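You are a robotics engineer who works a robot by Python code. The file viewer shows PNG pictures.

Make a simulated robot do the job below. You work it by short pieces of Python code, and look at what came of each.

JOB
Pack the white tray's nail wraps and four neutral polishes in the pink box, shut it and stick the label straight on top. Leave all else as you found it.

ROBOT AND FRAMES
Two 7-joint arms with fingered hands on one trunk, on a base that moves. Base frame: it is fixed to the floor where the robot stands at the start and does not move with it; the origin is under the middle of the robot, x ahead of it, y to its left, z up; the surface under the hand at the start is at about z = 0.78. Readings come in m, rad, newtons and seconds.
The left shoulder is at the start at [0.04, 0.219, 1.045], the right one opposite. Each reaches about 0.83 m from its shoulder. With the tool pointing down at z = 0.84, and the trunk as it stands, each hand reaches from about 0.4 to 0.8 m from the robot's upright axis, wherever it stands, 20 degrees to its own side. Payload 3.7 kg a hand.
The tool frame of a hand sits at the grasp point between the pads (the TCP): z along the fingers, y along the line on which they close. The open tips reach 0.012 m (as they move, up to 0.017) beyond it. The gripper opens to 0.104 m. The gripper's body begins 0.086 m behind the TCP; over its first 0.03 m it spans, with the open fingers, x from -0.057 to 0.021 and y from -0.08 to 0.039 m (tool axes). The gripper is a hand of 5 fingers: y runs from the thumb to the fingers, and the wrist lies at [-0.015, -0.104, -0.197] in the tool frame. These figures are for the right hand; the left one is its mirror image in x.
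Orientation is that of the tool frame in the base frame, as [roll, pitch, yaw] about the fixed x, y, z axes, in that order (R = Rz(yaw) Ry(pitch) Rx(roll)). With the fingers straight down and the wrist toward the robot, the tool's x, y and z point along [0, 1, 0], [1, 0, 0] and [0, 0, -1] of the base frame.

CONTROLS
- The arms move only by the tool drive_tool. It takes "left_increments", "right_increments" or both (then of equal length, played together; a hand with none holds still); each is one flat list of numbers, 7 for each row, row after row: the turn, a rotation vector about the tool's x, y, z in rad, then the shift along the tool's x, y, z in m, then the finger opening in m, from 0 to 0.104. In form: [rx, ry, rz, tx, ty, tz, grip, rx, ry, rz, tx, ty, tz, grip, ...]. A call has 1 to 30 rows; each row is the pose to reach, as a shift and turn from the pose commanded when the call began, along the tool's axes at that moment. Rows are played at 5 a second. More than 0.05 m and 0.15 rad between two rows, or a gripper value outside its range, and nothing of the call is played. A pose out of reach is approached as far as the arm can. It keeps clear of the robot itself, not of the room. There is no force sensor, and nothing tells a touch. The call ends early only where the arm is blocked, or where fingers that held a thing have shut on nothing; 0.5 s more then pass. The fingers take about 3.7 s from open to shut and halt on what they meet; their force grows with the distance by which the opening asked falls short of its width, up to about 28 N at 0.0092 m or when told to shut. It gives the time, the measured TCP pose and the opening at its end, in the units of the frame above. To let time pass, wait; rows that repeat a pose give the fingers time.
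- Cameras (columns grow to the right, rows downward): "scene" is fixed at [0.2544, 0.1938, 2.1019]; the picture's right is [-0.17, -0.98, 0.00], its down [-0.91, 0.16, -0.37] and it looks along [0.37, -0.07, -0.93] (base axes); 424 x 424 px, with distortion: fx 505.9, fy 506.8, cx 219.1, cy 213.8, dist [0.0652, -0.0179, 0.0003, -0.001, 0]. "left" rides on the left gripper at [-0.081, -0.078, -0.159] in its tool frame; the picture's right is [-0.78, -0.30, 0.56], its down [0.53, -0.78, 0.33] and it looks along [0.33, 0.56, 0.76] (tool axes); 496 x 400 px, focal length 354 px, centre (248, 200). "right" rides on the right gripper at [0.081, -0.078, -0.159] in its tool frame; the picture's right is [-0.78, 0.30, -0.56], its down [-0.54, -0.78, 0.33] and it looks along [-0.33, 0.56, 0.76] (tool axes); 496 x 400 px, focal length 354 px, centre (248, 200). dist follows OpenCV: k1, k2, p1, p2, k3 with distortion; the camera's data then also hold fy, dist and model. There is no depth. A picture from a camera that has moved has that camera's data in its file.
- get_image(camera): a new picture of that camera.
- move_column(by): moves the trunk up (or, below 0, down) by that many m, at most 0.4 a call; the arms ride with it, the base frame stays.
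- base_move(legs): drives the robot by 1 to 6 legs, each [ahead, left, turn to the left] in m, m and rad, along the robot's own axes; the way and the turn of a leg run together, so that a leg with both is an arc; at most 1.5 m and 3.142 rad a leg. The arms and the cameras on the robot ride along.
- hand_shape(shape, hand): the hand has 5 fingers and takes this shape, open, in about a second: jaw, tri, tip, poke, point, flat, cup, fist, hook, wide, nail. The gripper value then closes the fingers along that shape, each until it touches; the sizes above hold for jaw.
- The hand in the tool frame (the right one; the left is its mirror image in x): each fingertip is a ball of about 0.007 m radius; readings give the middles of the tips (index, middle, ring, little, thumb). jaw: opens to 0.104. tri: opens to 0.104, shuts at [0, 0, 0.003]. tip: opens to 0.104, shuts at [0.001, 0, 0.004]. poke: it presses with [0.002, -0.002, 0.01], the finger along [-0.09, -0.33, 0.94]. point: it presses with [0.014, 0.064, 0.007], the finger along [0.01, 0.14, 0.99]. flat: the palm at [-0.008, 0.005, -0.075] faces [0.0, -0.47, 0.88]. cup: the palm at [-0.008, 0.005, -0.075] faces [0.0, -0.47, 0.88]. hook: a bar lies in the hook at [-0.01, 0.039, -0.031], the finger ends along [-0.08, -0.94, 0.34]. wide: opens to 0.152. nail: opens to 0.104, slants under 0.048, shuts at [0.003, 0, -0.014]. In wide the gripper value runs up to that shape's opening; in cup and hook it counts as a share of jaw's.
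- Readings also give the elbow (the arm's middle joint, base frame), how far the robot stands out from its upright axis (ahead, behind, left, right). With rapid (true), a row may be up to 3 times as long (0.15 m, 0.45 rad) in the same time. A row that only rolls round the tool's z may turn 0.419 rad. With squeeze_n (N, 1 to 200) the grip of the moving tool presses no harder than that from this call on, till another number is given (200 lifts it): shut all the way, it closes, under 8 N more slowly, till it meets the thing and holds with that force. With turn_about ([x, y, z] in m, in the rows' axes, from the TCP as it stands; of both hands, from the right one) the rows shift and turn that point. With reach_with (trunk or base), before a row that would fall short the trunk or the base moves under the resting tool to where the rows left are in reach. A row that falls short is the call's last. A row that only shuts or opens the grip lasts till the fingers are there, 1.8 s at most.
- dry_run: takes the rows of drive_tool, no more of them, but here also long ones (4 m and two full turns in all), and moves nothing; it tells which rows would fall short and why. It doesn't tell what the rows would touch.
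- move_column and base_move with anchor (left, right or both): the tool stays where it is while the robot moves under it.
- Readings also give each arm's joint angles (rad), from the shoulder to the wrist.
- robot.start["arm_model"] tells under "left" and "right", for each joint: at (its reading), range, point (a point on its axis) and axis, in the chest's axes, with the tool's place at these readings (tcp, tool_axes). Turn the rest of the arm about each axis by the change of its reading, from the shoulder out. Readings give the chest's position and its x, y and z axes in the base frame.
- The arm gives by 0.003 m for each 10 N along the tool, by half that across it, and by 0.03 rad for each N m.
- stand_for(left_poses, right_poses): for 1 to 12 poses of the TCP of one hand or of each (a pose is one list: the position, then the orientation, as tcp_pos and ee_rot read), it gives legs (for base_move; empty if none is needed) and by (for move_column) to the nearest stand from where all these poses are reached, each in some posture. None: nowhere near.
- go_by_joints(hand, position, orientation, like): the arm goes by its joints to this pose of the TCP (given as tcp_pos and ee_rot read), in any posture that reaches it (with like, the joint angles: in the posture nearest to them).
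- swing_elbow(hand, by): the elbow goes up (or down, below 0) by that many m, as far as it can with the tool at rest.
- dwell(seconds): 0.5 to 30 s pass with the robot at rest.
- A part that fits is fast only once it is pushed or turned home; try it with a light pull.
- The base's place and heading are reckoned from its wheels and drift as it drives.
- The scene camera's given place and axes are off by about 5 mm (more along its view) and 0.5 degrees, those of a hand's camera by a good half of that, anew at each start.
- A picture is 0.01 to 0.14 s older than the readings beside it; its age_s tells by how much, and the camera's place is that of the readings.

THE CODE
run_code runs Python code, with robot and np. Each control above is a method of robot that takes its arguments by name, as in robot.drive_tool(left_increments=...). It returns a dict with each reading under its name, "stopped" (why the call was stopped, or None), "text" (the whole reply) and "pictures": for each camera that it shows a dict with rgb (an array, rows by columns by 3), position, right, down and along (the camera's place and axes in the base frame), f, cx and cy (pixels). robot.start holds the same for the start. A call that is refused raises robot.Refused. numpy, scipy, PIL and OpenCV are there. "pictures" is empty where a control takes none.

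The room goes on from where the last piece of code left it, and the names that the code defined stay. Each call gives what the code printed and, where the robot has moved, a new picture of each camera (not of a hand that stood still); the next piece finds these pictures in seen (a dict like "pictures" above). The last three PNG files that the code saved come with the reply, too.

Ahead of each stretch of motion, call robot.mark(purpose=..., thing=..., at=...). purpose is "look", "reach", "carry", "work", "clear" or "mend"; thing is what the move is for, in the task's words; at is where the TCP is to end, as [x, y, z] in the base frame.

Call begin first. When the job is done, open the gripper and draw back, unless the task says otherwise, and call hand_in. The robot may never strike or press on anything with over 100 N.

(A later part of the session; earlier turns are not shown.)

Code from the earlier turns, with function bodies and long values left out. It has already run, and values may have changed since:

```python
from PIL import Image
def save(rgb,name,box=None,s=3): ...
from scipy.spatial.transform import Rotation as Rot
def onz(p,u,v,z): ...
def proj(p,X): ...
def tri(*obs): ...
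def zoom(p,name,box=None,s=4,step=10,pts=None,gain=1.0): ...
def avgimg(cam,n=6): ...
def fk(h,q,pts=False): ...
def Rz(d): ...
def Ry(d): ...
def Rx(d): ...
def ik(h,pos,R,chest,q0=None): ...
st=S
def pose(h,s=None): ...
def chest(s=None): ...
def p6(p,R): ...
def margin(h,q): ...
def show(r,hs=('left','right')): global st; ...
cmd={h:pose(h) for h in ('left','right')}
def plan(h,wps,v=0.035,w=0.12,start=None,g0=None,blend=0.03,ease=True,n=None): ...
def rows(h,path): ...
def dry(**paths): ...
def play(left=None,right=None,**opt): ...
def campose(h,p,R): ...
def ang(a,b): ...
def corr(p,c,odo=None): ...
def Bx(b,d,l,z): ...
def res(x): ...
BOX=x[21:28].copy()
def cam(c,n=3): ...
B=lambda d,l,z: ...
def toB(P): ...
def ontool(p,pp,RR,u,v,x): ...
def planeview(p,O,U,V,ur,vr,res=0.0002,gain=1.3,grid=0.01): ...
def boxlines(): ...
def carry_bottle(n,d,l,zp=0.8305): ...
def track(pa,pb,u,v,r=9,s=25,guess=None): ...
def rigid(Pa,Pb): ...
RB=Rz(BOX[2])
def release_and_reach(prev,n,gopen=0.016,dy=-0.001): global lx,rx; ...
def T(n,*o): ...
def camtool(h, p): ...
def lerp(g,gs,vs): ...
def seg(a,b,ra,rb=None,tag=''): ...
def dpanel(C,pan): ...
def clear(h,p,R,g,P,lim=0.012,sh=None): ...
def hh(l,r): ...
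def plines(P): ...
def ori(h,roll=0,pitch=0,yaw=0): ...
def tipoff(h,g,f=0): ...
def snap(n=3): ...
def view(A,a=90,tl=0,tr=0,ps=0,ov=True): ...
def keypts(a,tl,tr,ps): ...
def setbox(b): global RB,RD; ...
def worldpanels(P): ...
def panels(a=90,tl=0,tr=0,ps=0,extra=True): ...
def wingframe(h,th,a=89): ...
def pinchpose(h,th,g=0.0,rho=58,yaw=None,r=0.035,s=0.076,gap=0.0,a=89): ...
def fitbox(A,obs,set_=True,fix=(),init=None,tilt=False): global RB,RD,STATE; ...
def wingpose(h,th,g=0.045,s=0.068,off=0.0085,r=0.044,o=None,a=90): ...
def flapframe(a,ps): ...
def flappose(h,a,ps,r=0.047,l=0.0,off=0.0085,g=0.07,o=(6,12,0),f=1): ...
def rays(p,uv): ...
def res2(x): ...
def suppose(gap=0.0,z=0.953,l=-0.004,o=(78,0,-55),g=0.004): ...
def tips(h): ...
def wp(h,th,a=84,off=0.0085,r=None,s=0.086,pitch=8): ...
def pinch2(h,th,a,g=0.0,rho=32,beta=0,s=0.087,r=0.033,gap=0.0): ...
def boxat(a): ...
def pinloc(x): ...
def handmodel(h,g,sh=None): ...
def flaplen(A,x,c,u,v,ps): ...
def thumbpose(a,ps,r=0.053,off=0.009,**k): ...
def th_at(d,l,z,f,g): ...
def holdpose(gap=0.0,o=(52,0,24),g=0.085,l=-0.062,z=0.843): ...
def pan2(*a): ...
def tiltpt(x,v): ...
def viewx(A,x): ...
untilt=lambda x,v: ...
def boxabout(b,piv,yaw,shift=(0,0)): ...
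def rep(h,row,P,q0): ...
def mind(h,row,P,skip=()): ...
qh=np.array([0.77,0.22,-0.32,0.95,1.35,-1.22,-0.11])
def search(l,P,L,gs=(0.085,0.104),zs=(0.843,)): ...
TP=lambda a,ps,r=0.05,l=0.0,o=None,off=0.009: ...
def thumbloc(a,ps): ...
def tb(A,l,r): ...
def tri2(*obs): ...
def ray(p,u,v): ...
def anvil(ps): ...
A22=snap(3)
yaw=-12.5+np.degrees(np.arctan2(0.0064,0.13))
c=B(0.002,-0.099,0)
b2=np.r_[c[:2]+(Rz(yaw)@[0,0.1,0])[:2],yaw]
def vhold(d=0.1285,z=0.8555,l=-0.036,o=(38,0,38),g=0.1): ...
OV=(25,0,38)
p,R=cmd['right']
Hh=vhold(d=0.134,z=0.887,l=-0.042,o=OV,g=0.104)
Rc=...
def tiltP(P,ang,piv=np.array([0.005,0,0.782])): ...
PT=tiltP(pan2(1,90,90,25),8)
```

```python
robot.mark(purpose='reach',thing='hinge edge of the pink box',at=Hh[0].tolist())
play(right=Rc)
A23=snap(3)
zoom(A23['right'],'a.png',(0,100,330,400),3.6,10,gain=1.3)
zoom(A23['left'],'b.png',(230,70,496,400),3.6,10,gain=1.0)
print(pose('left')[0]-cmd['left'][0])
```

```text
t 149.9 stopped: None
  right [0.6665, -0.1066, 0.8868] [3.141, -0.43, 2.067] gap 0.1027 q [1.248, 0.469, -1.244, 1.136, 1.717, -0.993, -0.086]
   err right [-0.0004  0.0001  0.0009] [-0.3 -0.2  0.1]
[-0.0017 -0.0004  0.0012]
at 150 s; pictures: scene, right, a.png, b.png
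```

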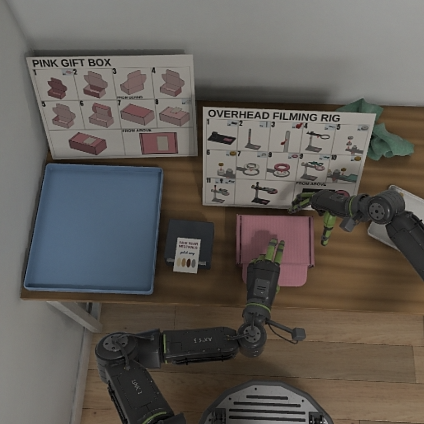

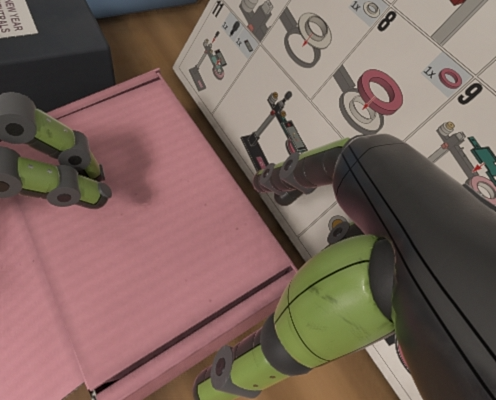

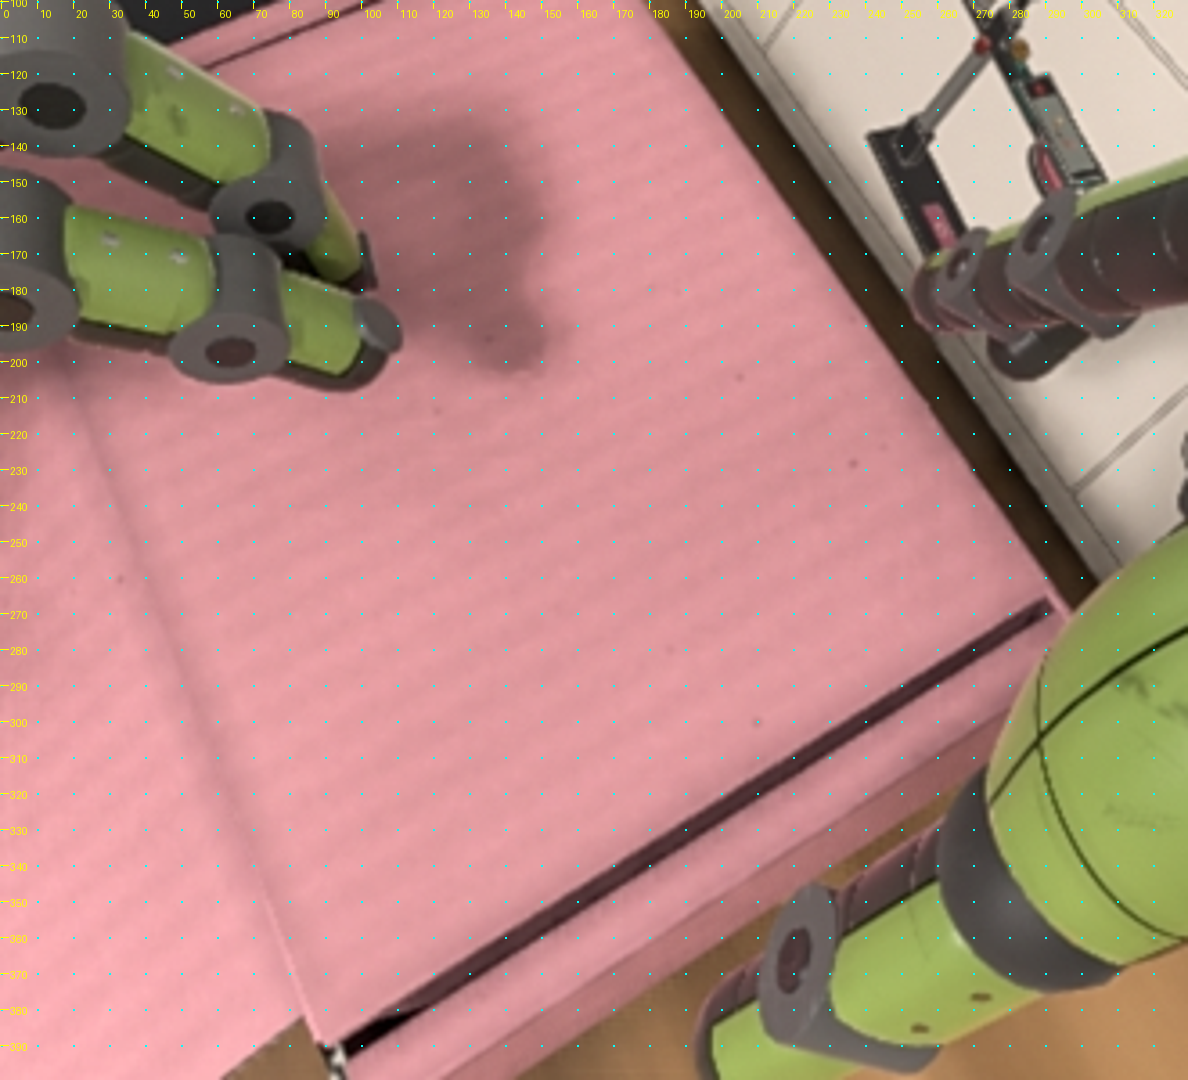

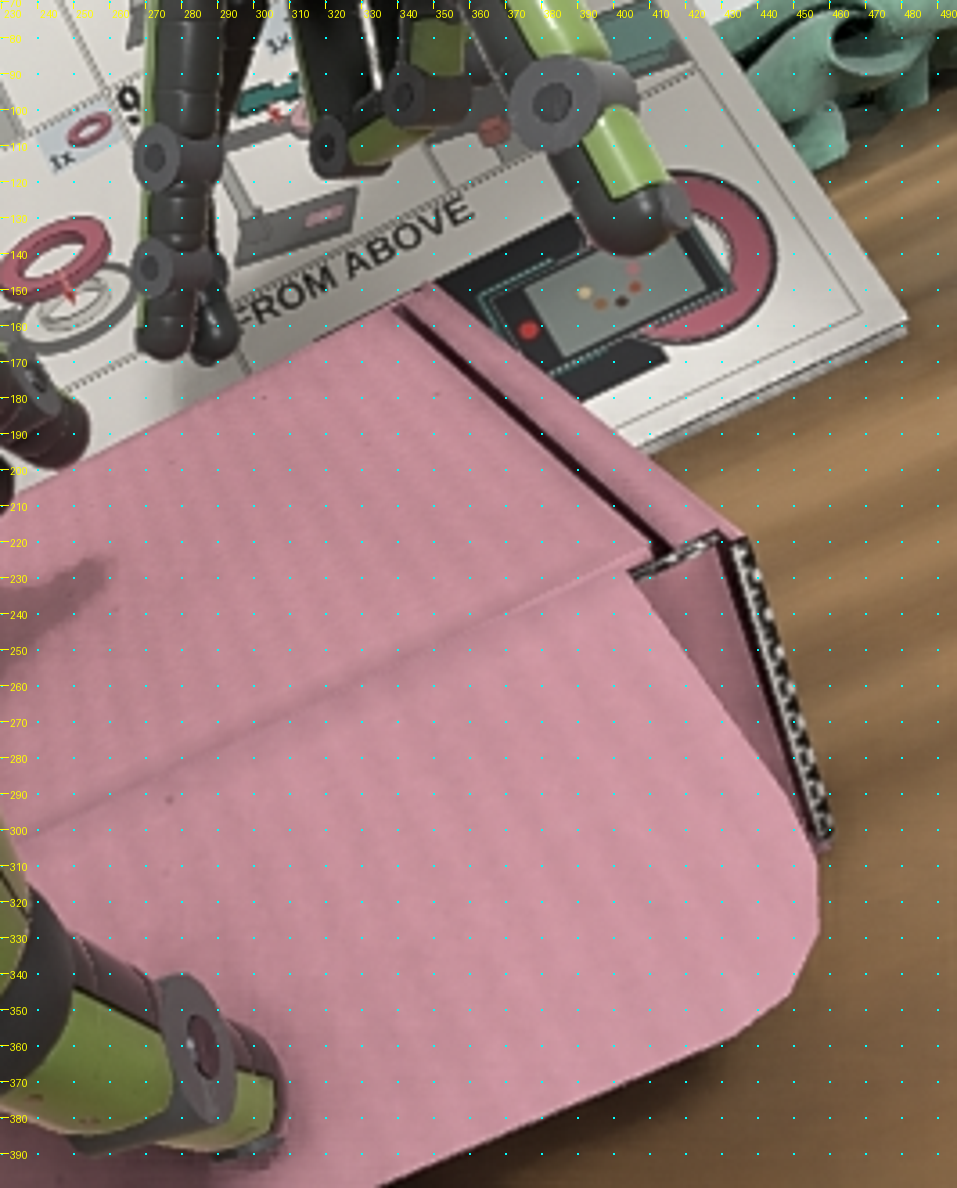

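```python
for n,l,r in [('slot back',(340.5,154.5),(291,267)),('slot front',(415,222.5),(93,391)),('froot',(405,229),(84,381.5)),('speck',(350.7,179),(209.8,300)),('speck2',(303,180),(236.7,228.2)),('speck3',(276.5,291.7),(33,260.3))]:
    X,e=tri((A23['left'],*l),(A23['right'],*r)); print(n,toB(X),e)
def edge3(pa,a1,a2,pb,b1,b2):
    o,d1=ray(pa,*a1); _,d2=ray(pa,*a2); n=np.cross(d1,d2); out=[]
    for b in (b1,b2):
        ob,db=ray(pb,*b); out.append(ob+db*((o-ob)@n)/(db@n))
    return np.array(out)
print(toB(edge3(A23['left'],(262,193),(345,149),A23['right'],(181,100),(296,270))))
print(toB(onz(A23['left'],461,305,0.782)),tips('right'),tips('left')[4])
zoom(A23['left'],'a.png',(90,290,330,400),4,10,gain=1.2)
zoom(A23['right'],'b.png',(40,50,200,130),6,10,gain=1.2)
```

```text
slot back [ 0.1207 -0.0931  0.8688] [0.0007, 0.0007]
slot front [-0.0019 -0.0889  0.8484] [0.0007, 0.0007]
froot [-0.0038 -0.0823  0.8486] [0.0006, 0.0006]
speck [ 0.0701 -0.0826  0.8621] [0.0002, 0.0002]
speck2 [ 0.1068 -0.0541  0.8678] [0.0005, 0.0005]
speck3 [-0.0035 -0.0053  0.8485] [0.0005, 0.0005]
[[ 0.1315  0.0623  0.8665]
 [ 0.1215 -0.0958  0.8708]]
[ 0.0041 -0.098   0.782 ] [[ 0.1319 -0.0425  0.8883]
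 [ 0.1431 -0.0538  0.8802]
 [ 0.1154 -0.1253  0.9262]
 [ 0.123  -0.1372  0.9284]
 [ 0.0456 -0.122   0.8856]] [-0.0392  0.0001  0.8316]
at 150 s; pictures: a.png, b.png
```

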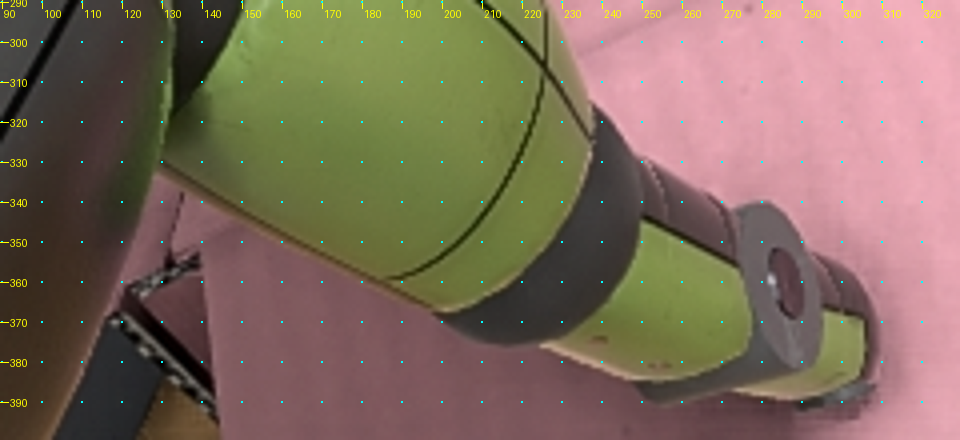

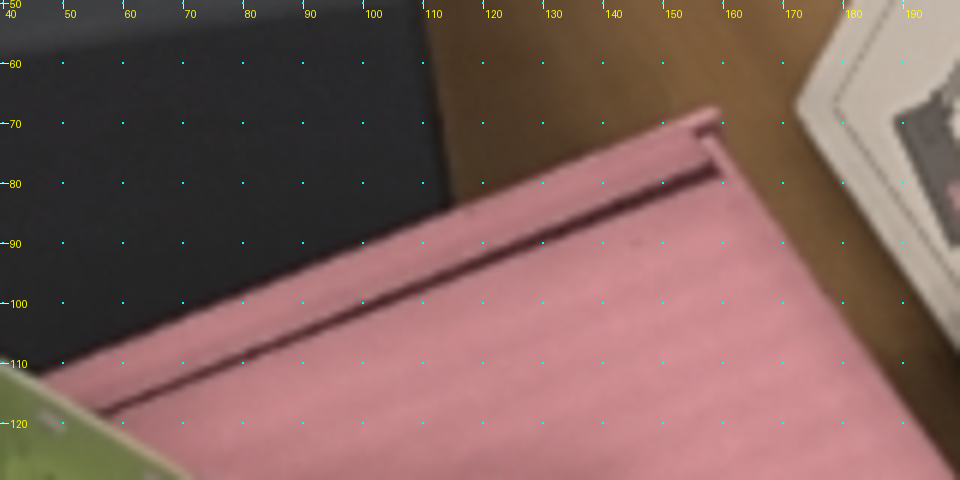

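```python
BL=onz(A23['right'],159,67.5,0.870); BR=onz(A23['left'],350.5,147,0.870); FL=onz(A23['left'],117,367,0.848); FR=onz(A23['left'],438,218,0.848)
print(toB(np.array([BL,BR,FL,FR])))
e1=onz(A23['right'],181,100,0.870); e2=onz(A23['right'],296,270,0.870); print(toB(np.array([e1,e2])))
for a_,b_ in ((BL,BR),(FL,FR),(e1,e2)): v=a_-b_; print(np.degrees(np.arctan2(-v[0],v[1])))
v=e1-e2; yaw=np.degrees(np.arctan2(-v[0],v[1])); v=FL-FR; yaw=(yaw+np.degrees(np.arctan2(-v[0],v[1])))/2
b3=np.r_[((FL+FR)/2)[:2],yaw]; setbox(b3); print(b3,toB(np.array([e1,e2,BL,BR])),tips('left')[4],tips('right')[:2])
```

```text
[[ 0.1316  0.0987  0.87  ]
 [ 0.1222 -0.1044  0.87  ]
 [-0.0006  0.0994  0.848 ]
 [-0.0077 -0.0994  0.848 ]]
[[ 0.1296  0.059   0.87  ]
 [ 0.1219 -0.0957  0.87  ]]
-12.30587715873167
-11.743169243447053
-12.52952282367248
[  0.5852  -0.0058 -12.1363] [[ 0.1311  0.0646  0.87  ]
 [ 0.13   -0.0902  0.87  ]
 [ 0.1314  0.1044  0.87  ]
 [ 0.1308 -0.0989  0.87  ]] [-0.035  -0.0014  0.8316] [[ 0.1377 -0.0367  0.8883]
 [ 0.1494 -0.0474  0.8802]]
at 150 s; pictures: none, as the robot has not moved
```

```python
Rd=plan('right',[vhold(d=0.1275,z=0.880,l=-0.039,o=OV,g=0.104),vhold(d=0.1285,z=0.8537,l=-0.039,o=OV,g=0.104)],v=0.007,w=0.1,blend=0.004)
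robot.mark(purpose='work',thing='pink box (hold it down)',at=Rd[-1][0].tolist())
play(right=Rd)
A24=snap(3); viewx(A24,np.r_[b3,1.5,90,90,35,0,0]); print(tips('right')[[0,1,4]],st['right_fingertips'][:2],tips('left')[4],st['left_fingertips'][4],pose('left')[0]-cmd['left'][0])
```

```text
t 152.1 stopped: None
  right [0.6558, -0.1058, 0.856] [3.132, -0.433, 2.021] gap 0.1021 q [1.178, 0.515, -1.257, 1.22, 1.655, -0.901, -0.016]
   err right [ 0.0021 -0.0006  0.0034] [ 0.  -0.5 -0.3]
[[ 0.1306 -0.0389  0.8565]
 [ 0.1433 -0.0514  0.8501]
 [ 0.0425 -0.1189  0.8543]] [[0.0091, 0.059, 0.0042], [-0.0096, 0.0614, 0.0026]] [-0.033  -0.0007  0.8301] [0.0, -0.0522, 0.0031] [-0.0007  0.0002 -0.    ]
at 152 s; pictures: scene, right, left, a.png, b.png, c.png
```

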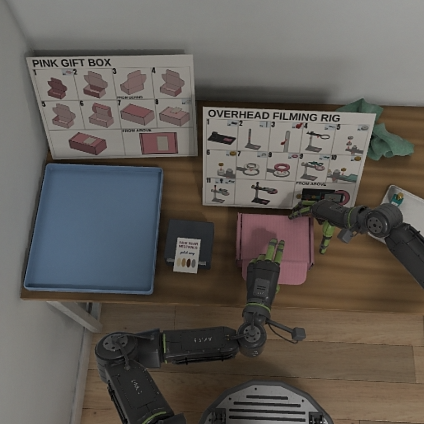

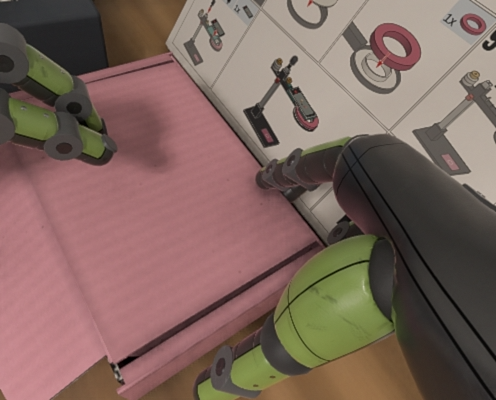

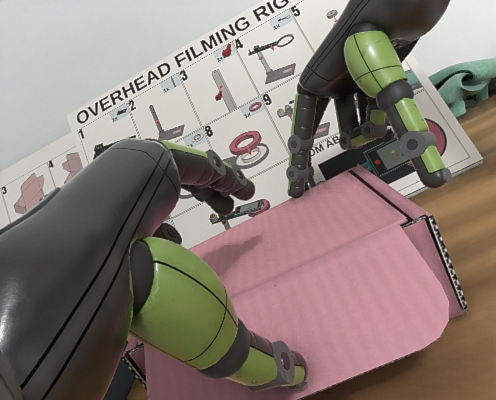

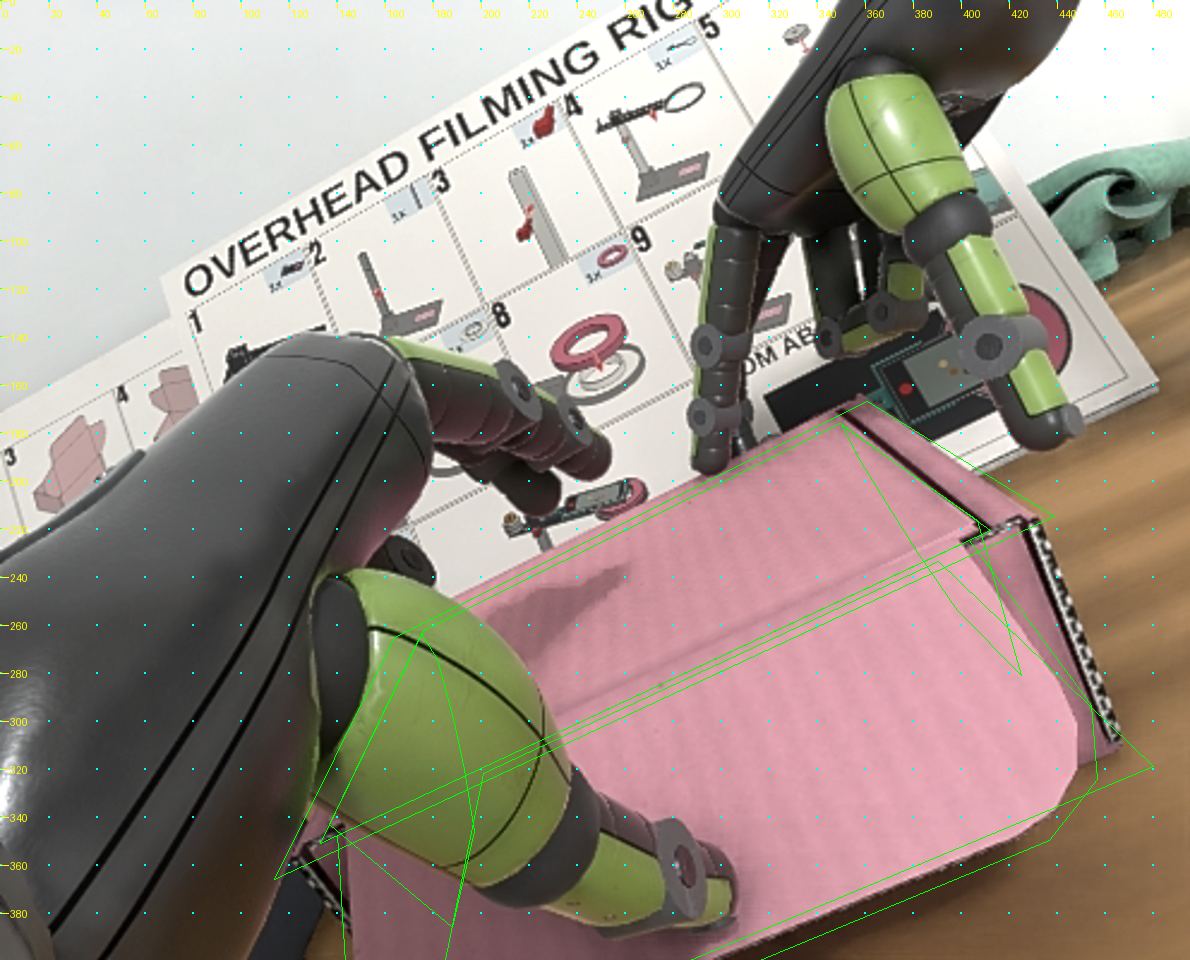

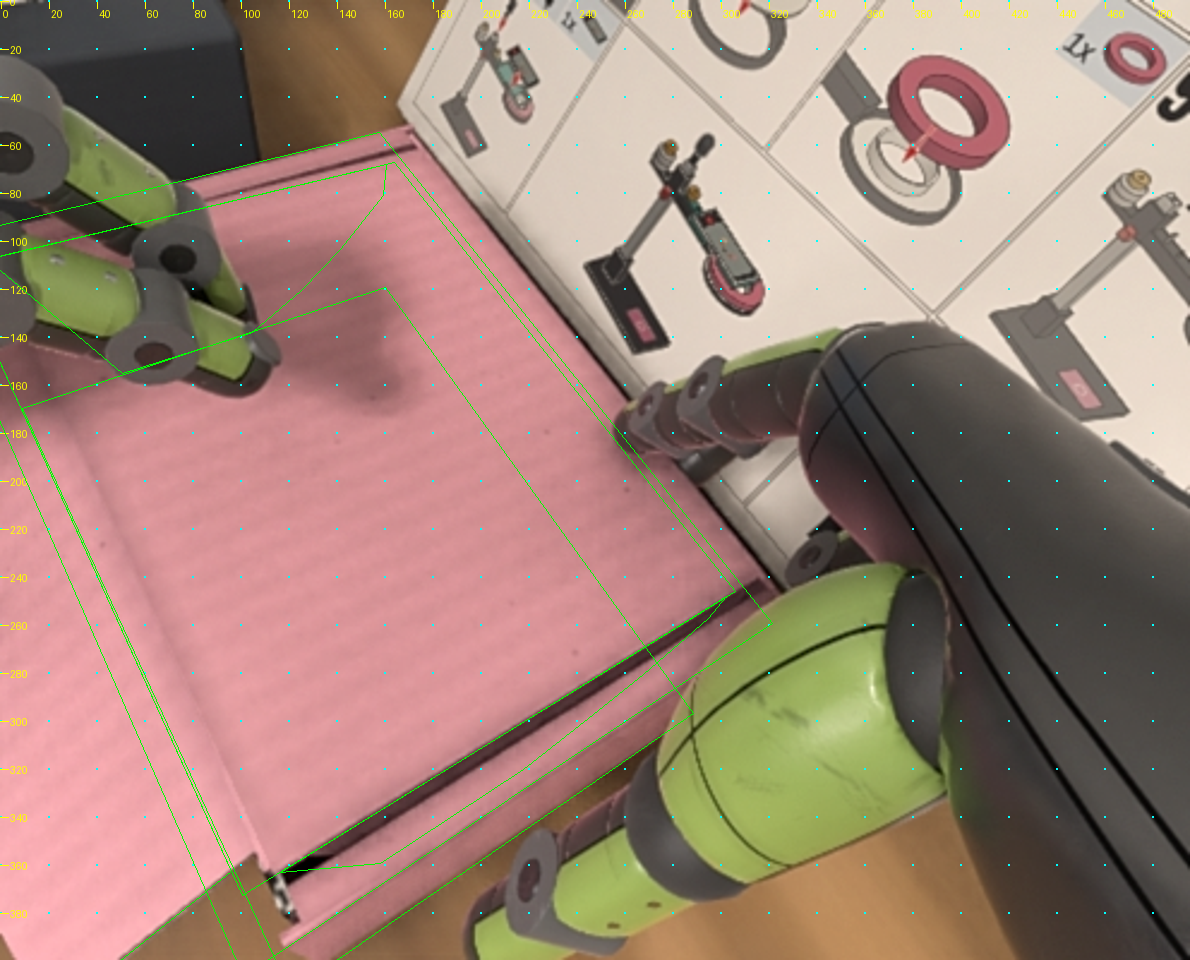

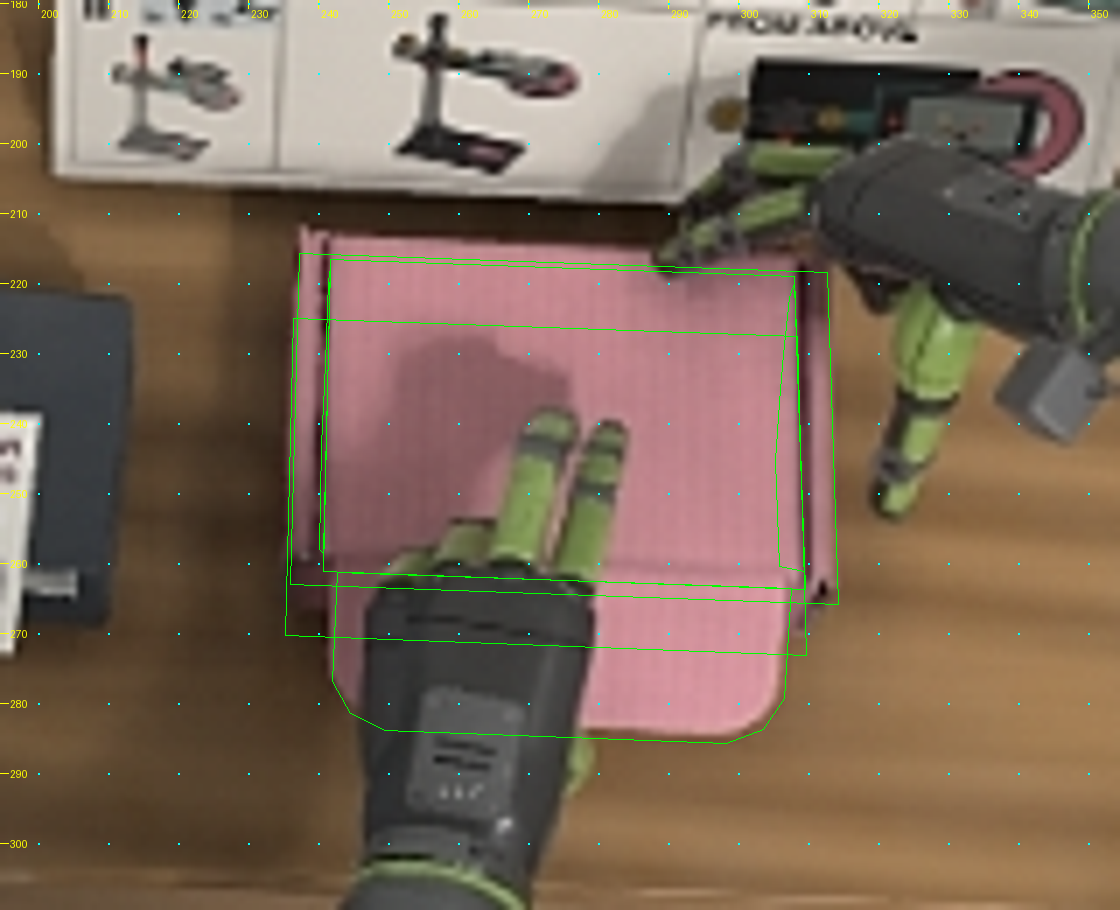

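```python
zoom(A24['right'],'a.png',(60,40,330,400),3,10,gain=1.3)
zoom(A24['left'],'b.png',(100,150,496,400),3,10,gain=1.0)
for n,l,r in [('FtR',(433,216),(118,393)),('slot front',(411,221.5),(115,365)),('froot',(400.5,225),(106,355)),('slot back',(349,171),(316,242.5))]:
    X,e=tri((A24['left'],*l),(A24['right'],*r)); print(n,toB(X),e)
obs=[('l','BtR',359,164),('l','FtR',433,216),('l','FbR',468,310),('l','FtL',120,357),('l','lidR',409,220),
('r','FtR',118,393),('r','BtL',171,52),('r','lidR',111,362),('r','BtL-BtR',300,225)]
x24=fitbox(A24,obs,set_=True,init=[1.5,90,90,33]); print(thumbloc(x24[3],33),tips('right')[:2])
```

```text
FtR [ 0.0074 -0.0991  0.8487] [0.0003, 0.0003]
slot front [ 0.011  -0.0883  0.8494] [0.0005, 0.0005]
froot [ 0.0096 -0.0824  0.8509] [0.0003, 0.0003]
slot back [ 0.1343 -0.0902  0.8522] [0.0001, 0.0001]
fit [  0.5938  -0.0064 -13.0682   0.7275  90.      90.      33.      -0.0003
  -0.    ] res [ 0.2  0.5 -1.  -1.4  1.4  1.3 -0.4 -0.6 -1.3  0.1 -1.   0.4 -0.5  0.3
  1.2  0.4  2.6]
[ 0.0505 -0.0026  0.007 ] [[ 0.1227 -0.0381  0.8565]
 [ 0.1357 -0.0503  0.8501]]
at 152 s; pictures: a.png, b.png
```

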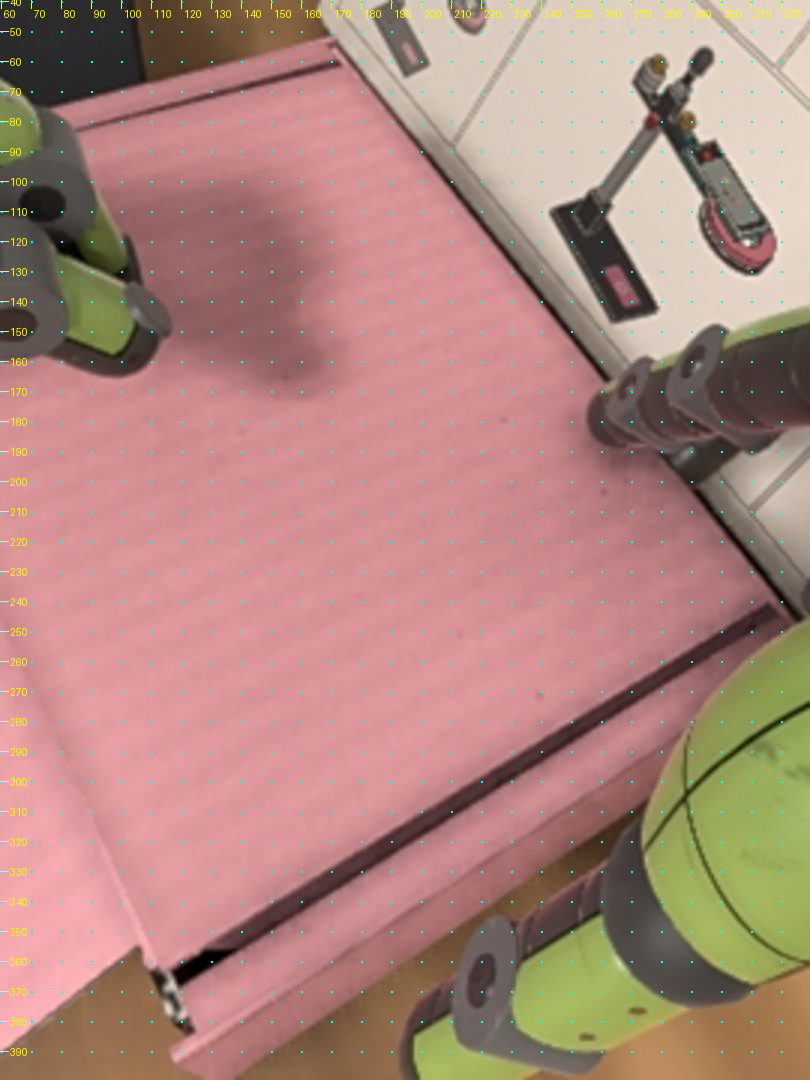

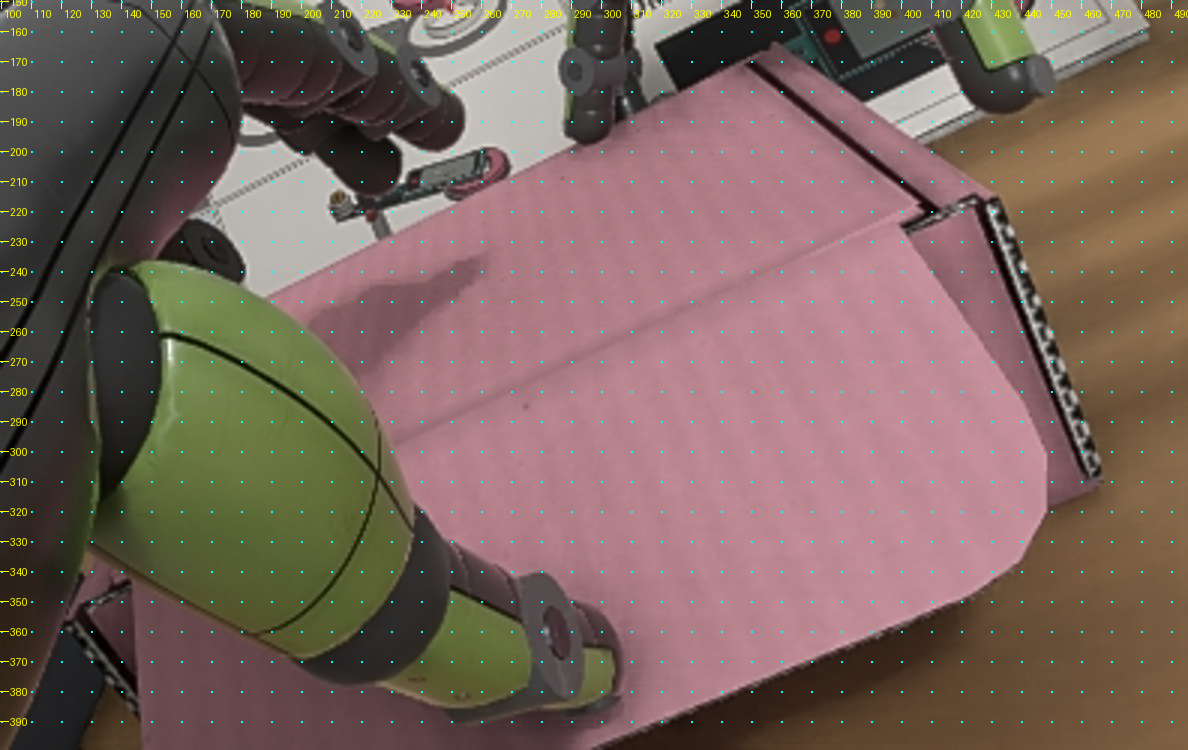

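```python
b4=np.array(BOX[:3]); OL=(10,42,9.4)
us=np.cumsum([.5,1,1,1,1,1,.8,.4]); us/=us[-1]
Le=[TP(anvil(ps),ps,r=0.0505-0.0055*u,l=-0.003,off=0.008) for u in us for ps in [36+36*u]]
print(Le[0][0]-cmd['left'][0], np.degrees(Rot.from_matrix(Le[0][1]@cmd['left'][1].T).magnitude()))
for row in Le: print(toB(row[0]+row[1]@tipoff('left',row[2],4)))
print(clear('left',*Le[-1],pan2(6,90,90,72),0.015))
robot.mark(purpose='work',thing='front flap of the pink box',at=Le[-1][0].tolist())
play(left=Le)
A25=snap(3); viewx(A25,np.r_[b4,6,90,90,72,0,0]); print(tips('right')[[0,1,4]],st['right_fingertips'][:2],tips('left')[4],st['left_fingertips'][4],pose('right')[0]-cmd['right'][0])
```

```text
[ 0.0019 -0.0011 -0.0001] 0.031813888269170885
[-0.0398 -0.003   0.8297]
[-0.0369 -0.003   0.8271]
[-0.0338 -0.003   0.8251]
[-0.0306 -0.003   0.8236]
[-0.0272 -0.003   0.8228]
[-0.0239 -0.003   0.8229]
[-0.0212 -0.003   0.8237]
[-0.0199 -0.003   0.8245]
flap/tht:-1.1 flap/f2c:12.6 lid/f2c:12.6 front/tht:13.9
t 154.2 stopped: None
  left [0.6051, -0.012, 0.8602] [2.423, 0.177, 1.175] gap 0.0911 q [0.819, 0.586, -1.466, 2.007, -0.496, -1.18, 1.702]
   err left [-0.0062  0.0014 -0.0011] [ 0.2  0.8 -0.4]
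[[ 0.1246 -0.0406  0.8591]
 [ 0.1352 -0.0519  0.8498]
 [ 0.0372 -0.12    0.855 ]] [[0.0089, 0.0582, 0.002], [-0.009, 0.0595, 0.004]] [-0.029  -0.0026  0.8222] [0.0001, -0.0561, 0.0022] [ 0.0034 -0.0018  0.0041]
at 154 s; pictures: scene, left, a.png, b.png, c.png
```

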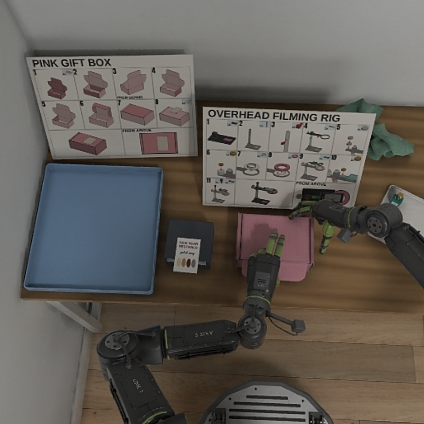

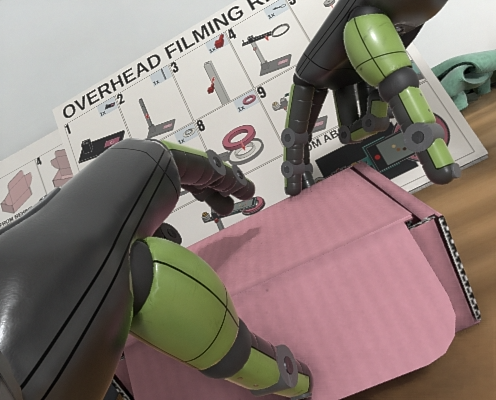

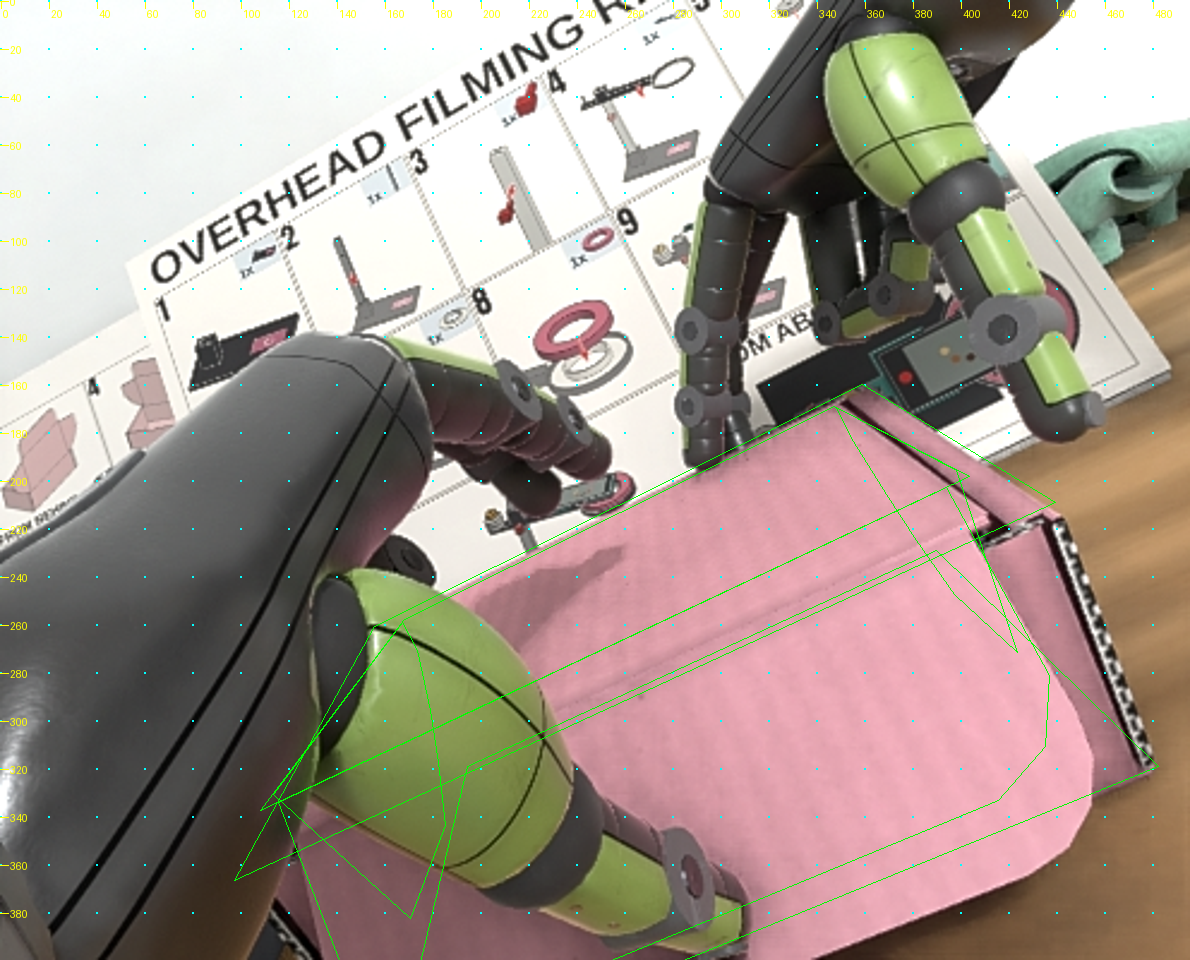

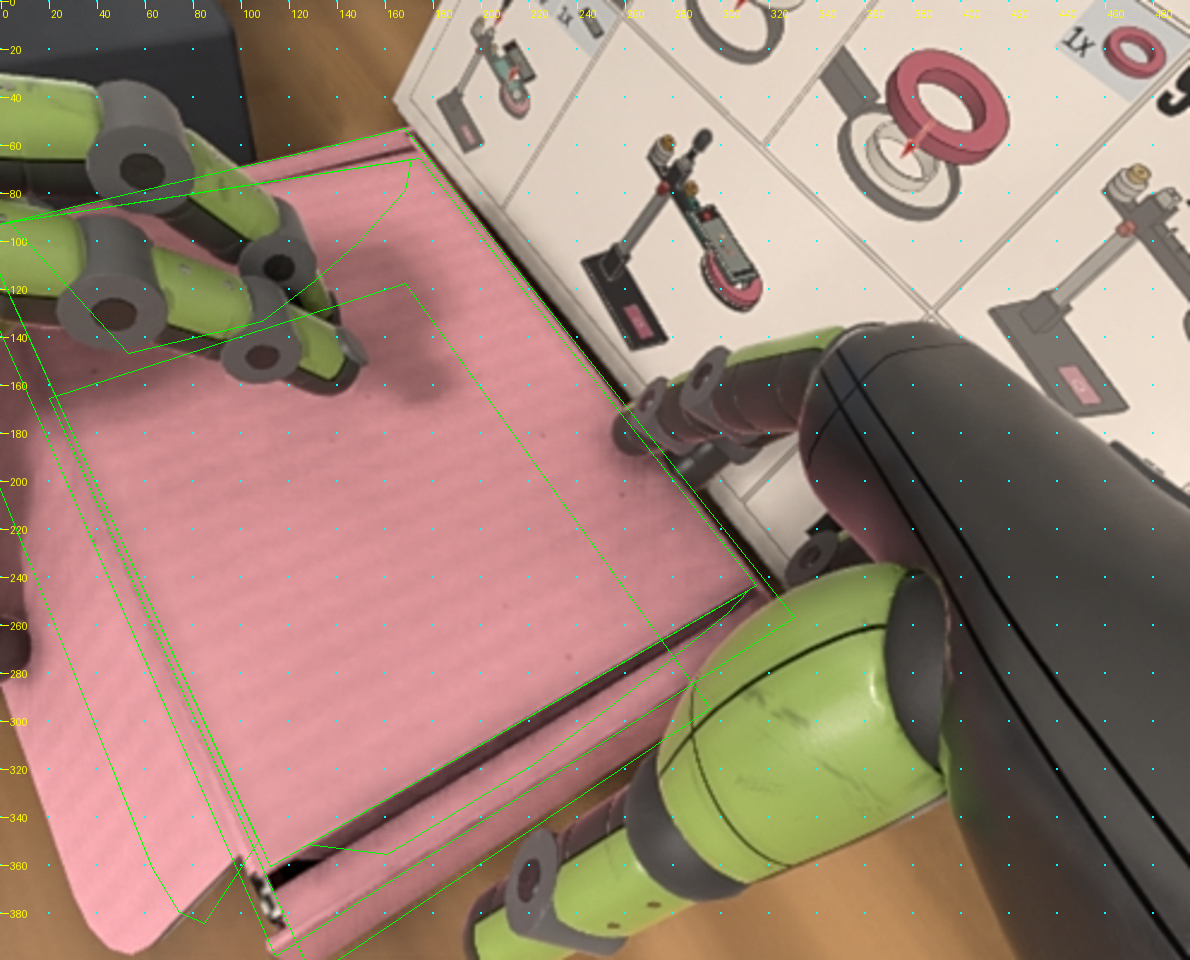

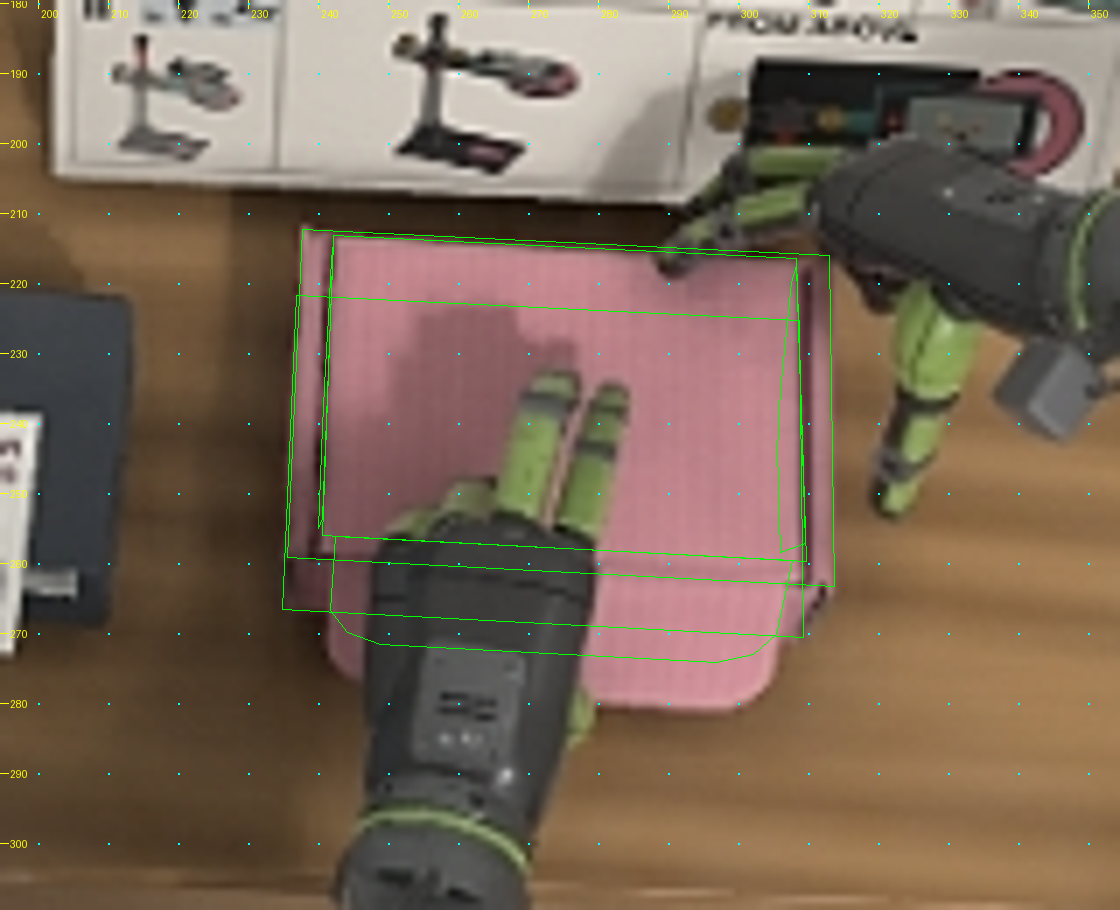

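```python
def side(ims,name):
    I=[Image.open(i) for i in ims]; W=sum(i.width for i in I); Hh_=max(i.height for i in I); o=Image.new('RGB',(W,Hh_)); x=0
    for i in I: o.paste(i,(x,0)); x+=i.width
    o.save(name)
zoom(A24['right'],'t1.jpg',(85,335,145,400),10,10,gain=1.3); zoom(A25['right'],'t2.jpg',(78,335,138,400),10,10,gain=1.3); side(['t1.jpg','t2.jpg'],'a.png')
zoom(A24['left'],'t1.jpg',(385,195,445,260),10,10); zoom(A25['left'],'t2.jpg',(392,195,452,260),10,10); side(['t1.jpg','t2.jpg'],'b.png')
zoom(A24['left'],'t1.jpg',(320,145,380,205),10,10); zoom(A25['left'],'t2.jpg',(320,140,380,200),10,10); side(['t1.jpg','t2.jpg'],'c.png')
```

```text
at 154 s; pictures: a.png, b.png, c.png
```

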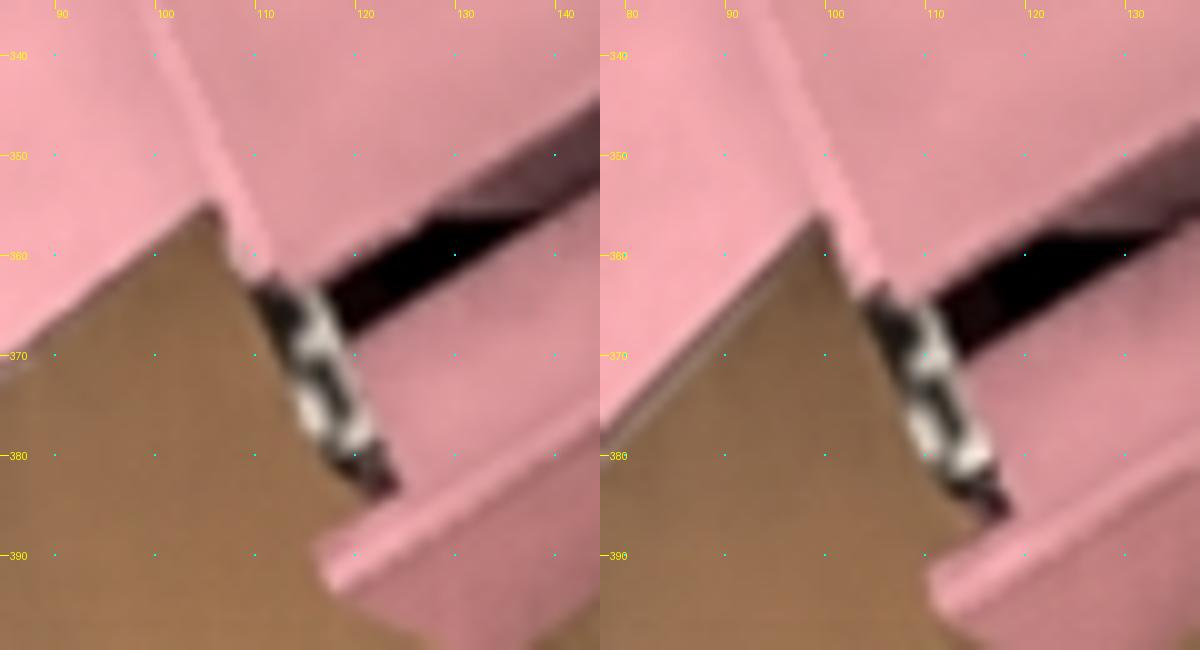

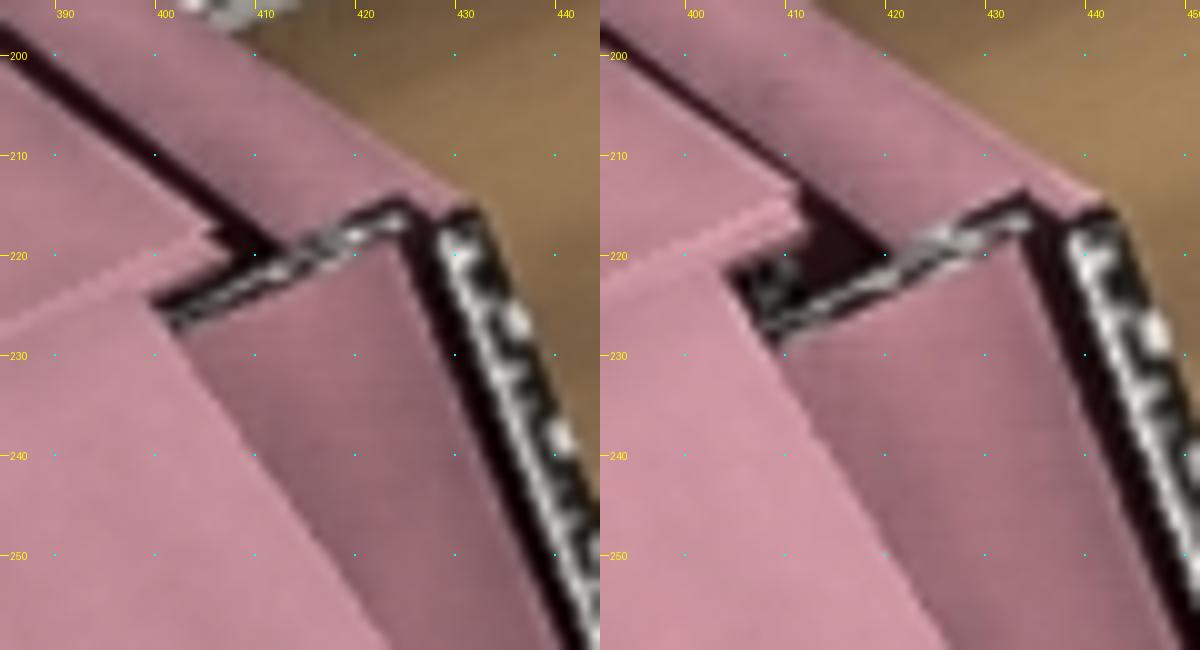

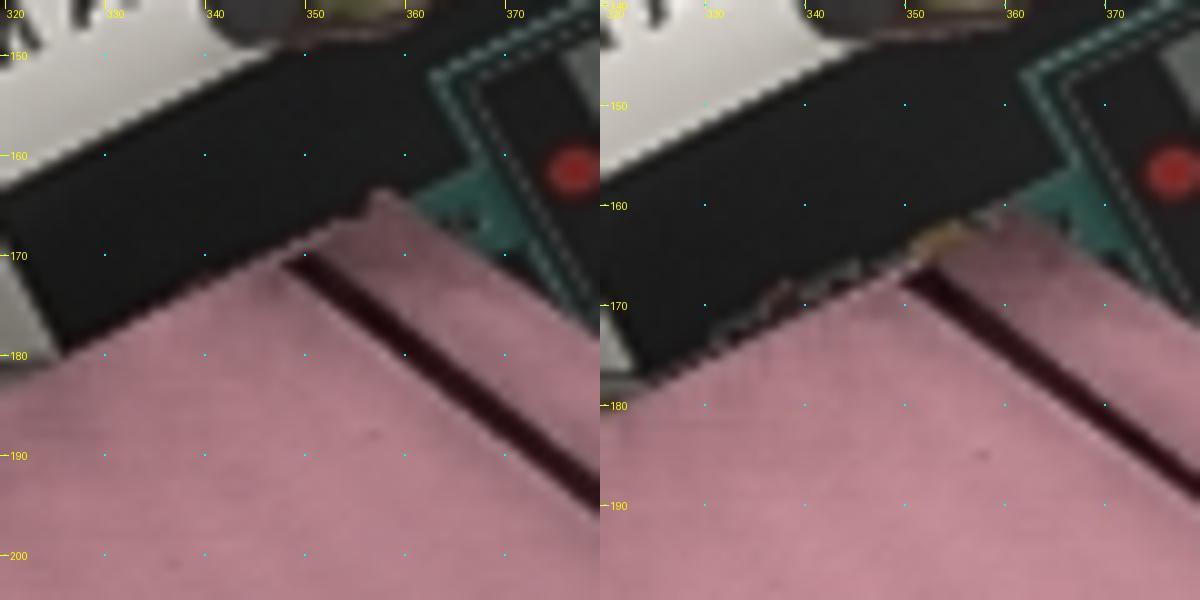

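```python
def TH(d,z,l=-0.003,o=None,g=0.09):
    R=ori('left',*(o or OL)); return B(d,l,z)-R@tipoff('left',g,4),R,g
def state():
    print('thumb',tips('left')[4],st['left_fingertips'][4],'errL',RB.T@(pose('left')[0]-cmd['left'][0])); print('right',tips('right')[:2].round(4).tolist(),'errR',RB.T@(pose('right')[0]-cmd['right'][0]))
Lf=plan('left',[TH(-0.0195,0.832),TH(-0.015,0.840)],v=0.004,blend=0.004)
print(len(Lf))
robot.mark(purpose='work',thing='front flap of the pink box',at=Lf[-1][0].tolist())
play(left=Lf)
A26=snap(3); viewx(A26,np.r_[b4,14,90,90,83,0,0]); state()
```

```text
6
t 155.9 stopped: None
  left [0.613, -0.0142, 0.8737] [2.419, 0.176, 1.183] gap 0.0897 q [0.86, 0.588, -1.463, 2.023, -0.449, -1.192, 1.686]
   err left [-0.0031  0.0003 -0.0031] [0.1 0.6 0.1]
thumb [-0.0173 -0.0039  0.8377] [-0.0003, -0.0521, 0.0029] errL [-0.0031 -0.0004 -0.0031]
right [[0.1201, -0.0437, 0.858], [0.1316, -0.0515, 0.8503]] errR [ 0.0034 -0.0007  0.0044]
at 156 s; pictures: scene, left, a.png, b.png, c.png
```

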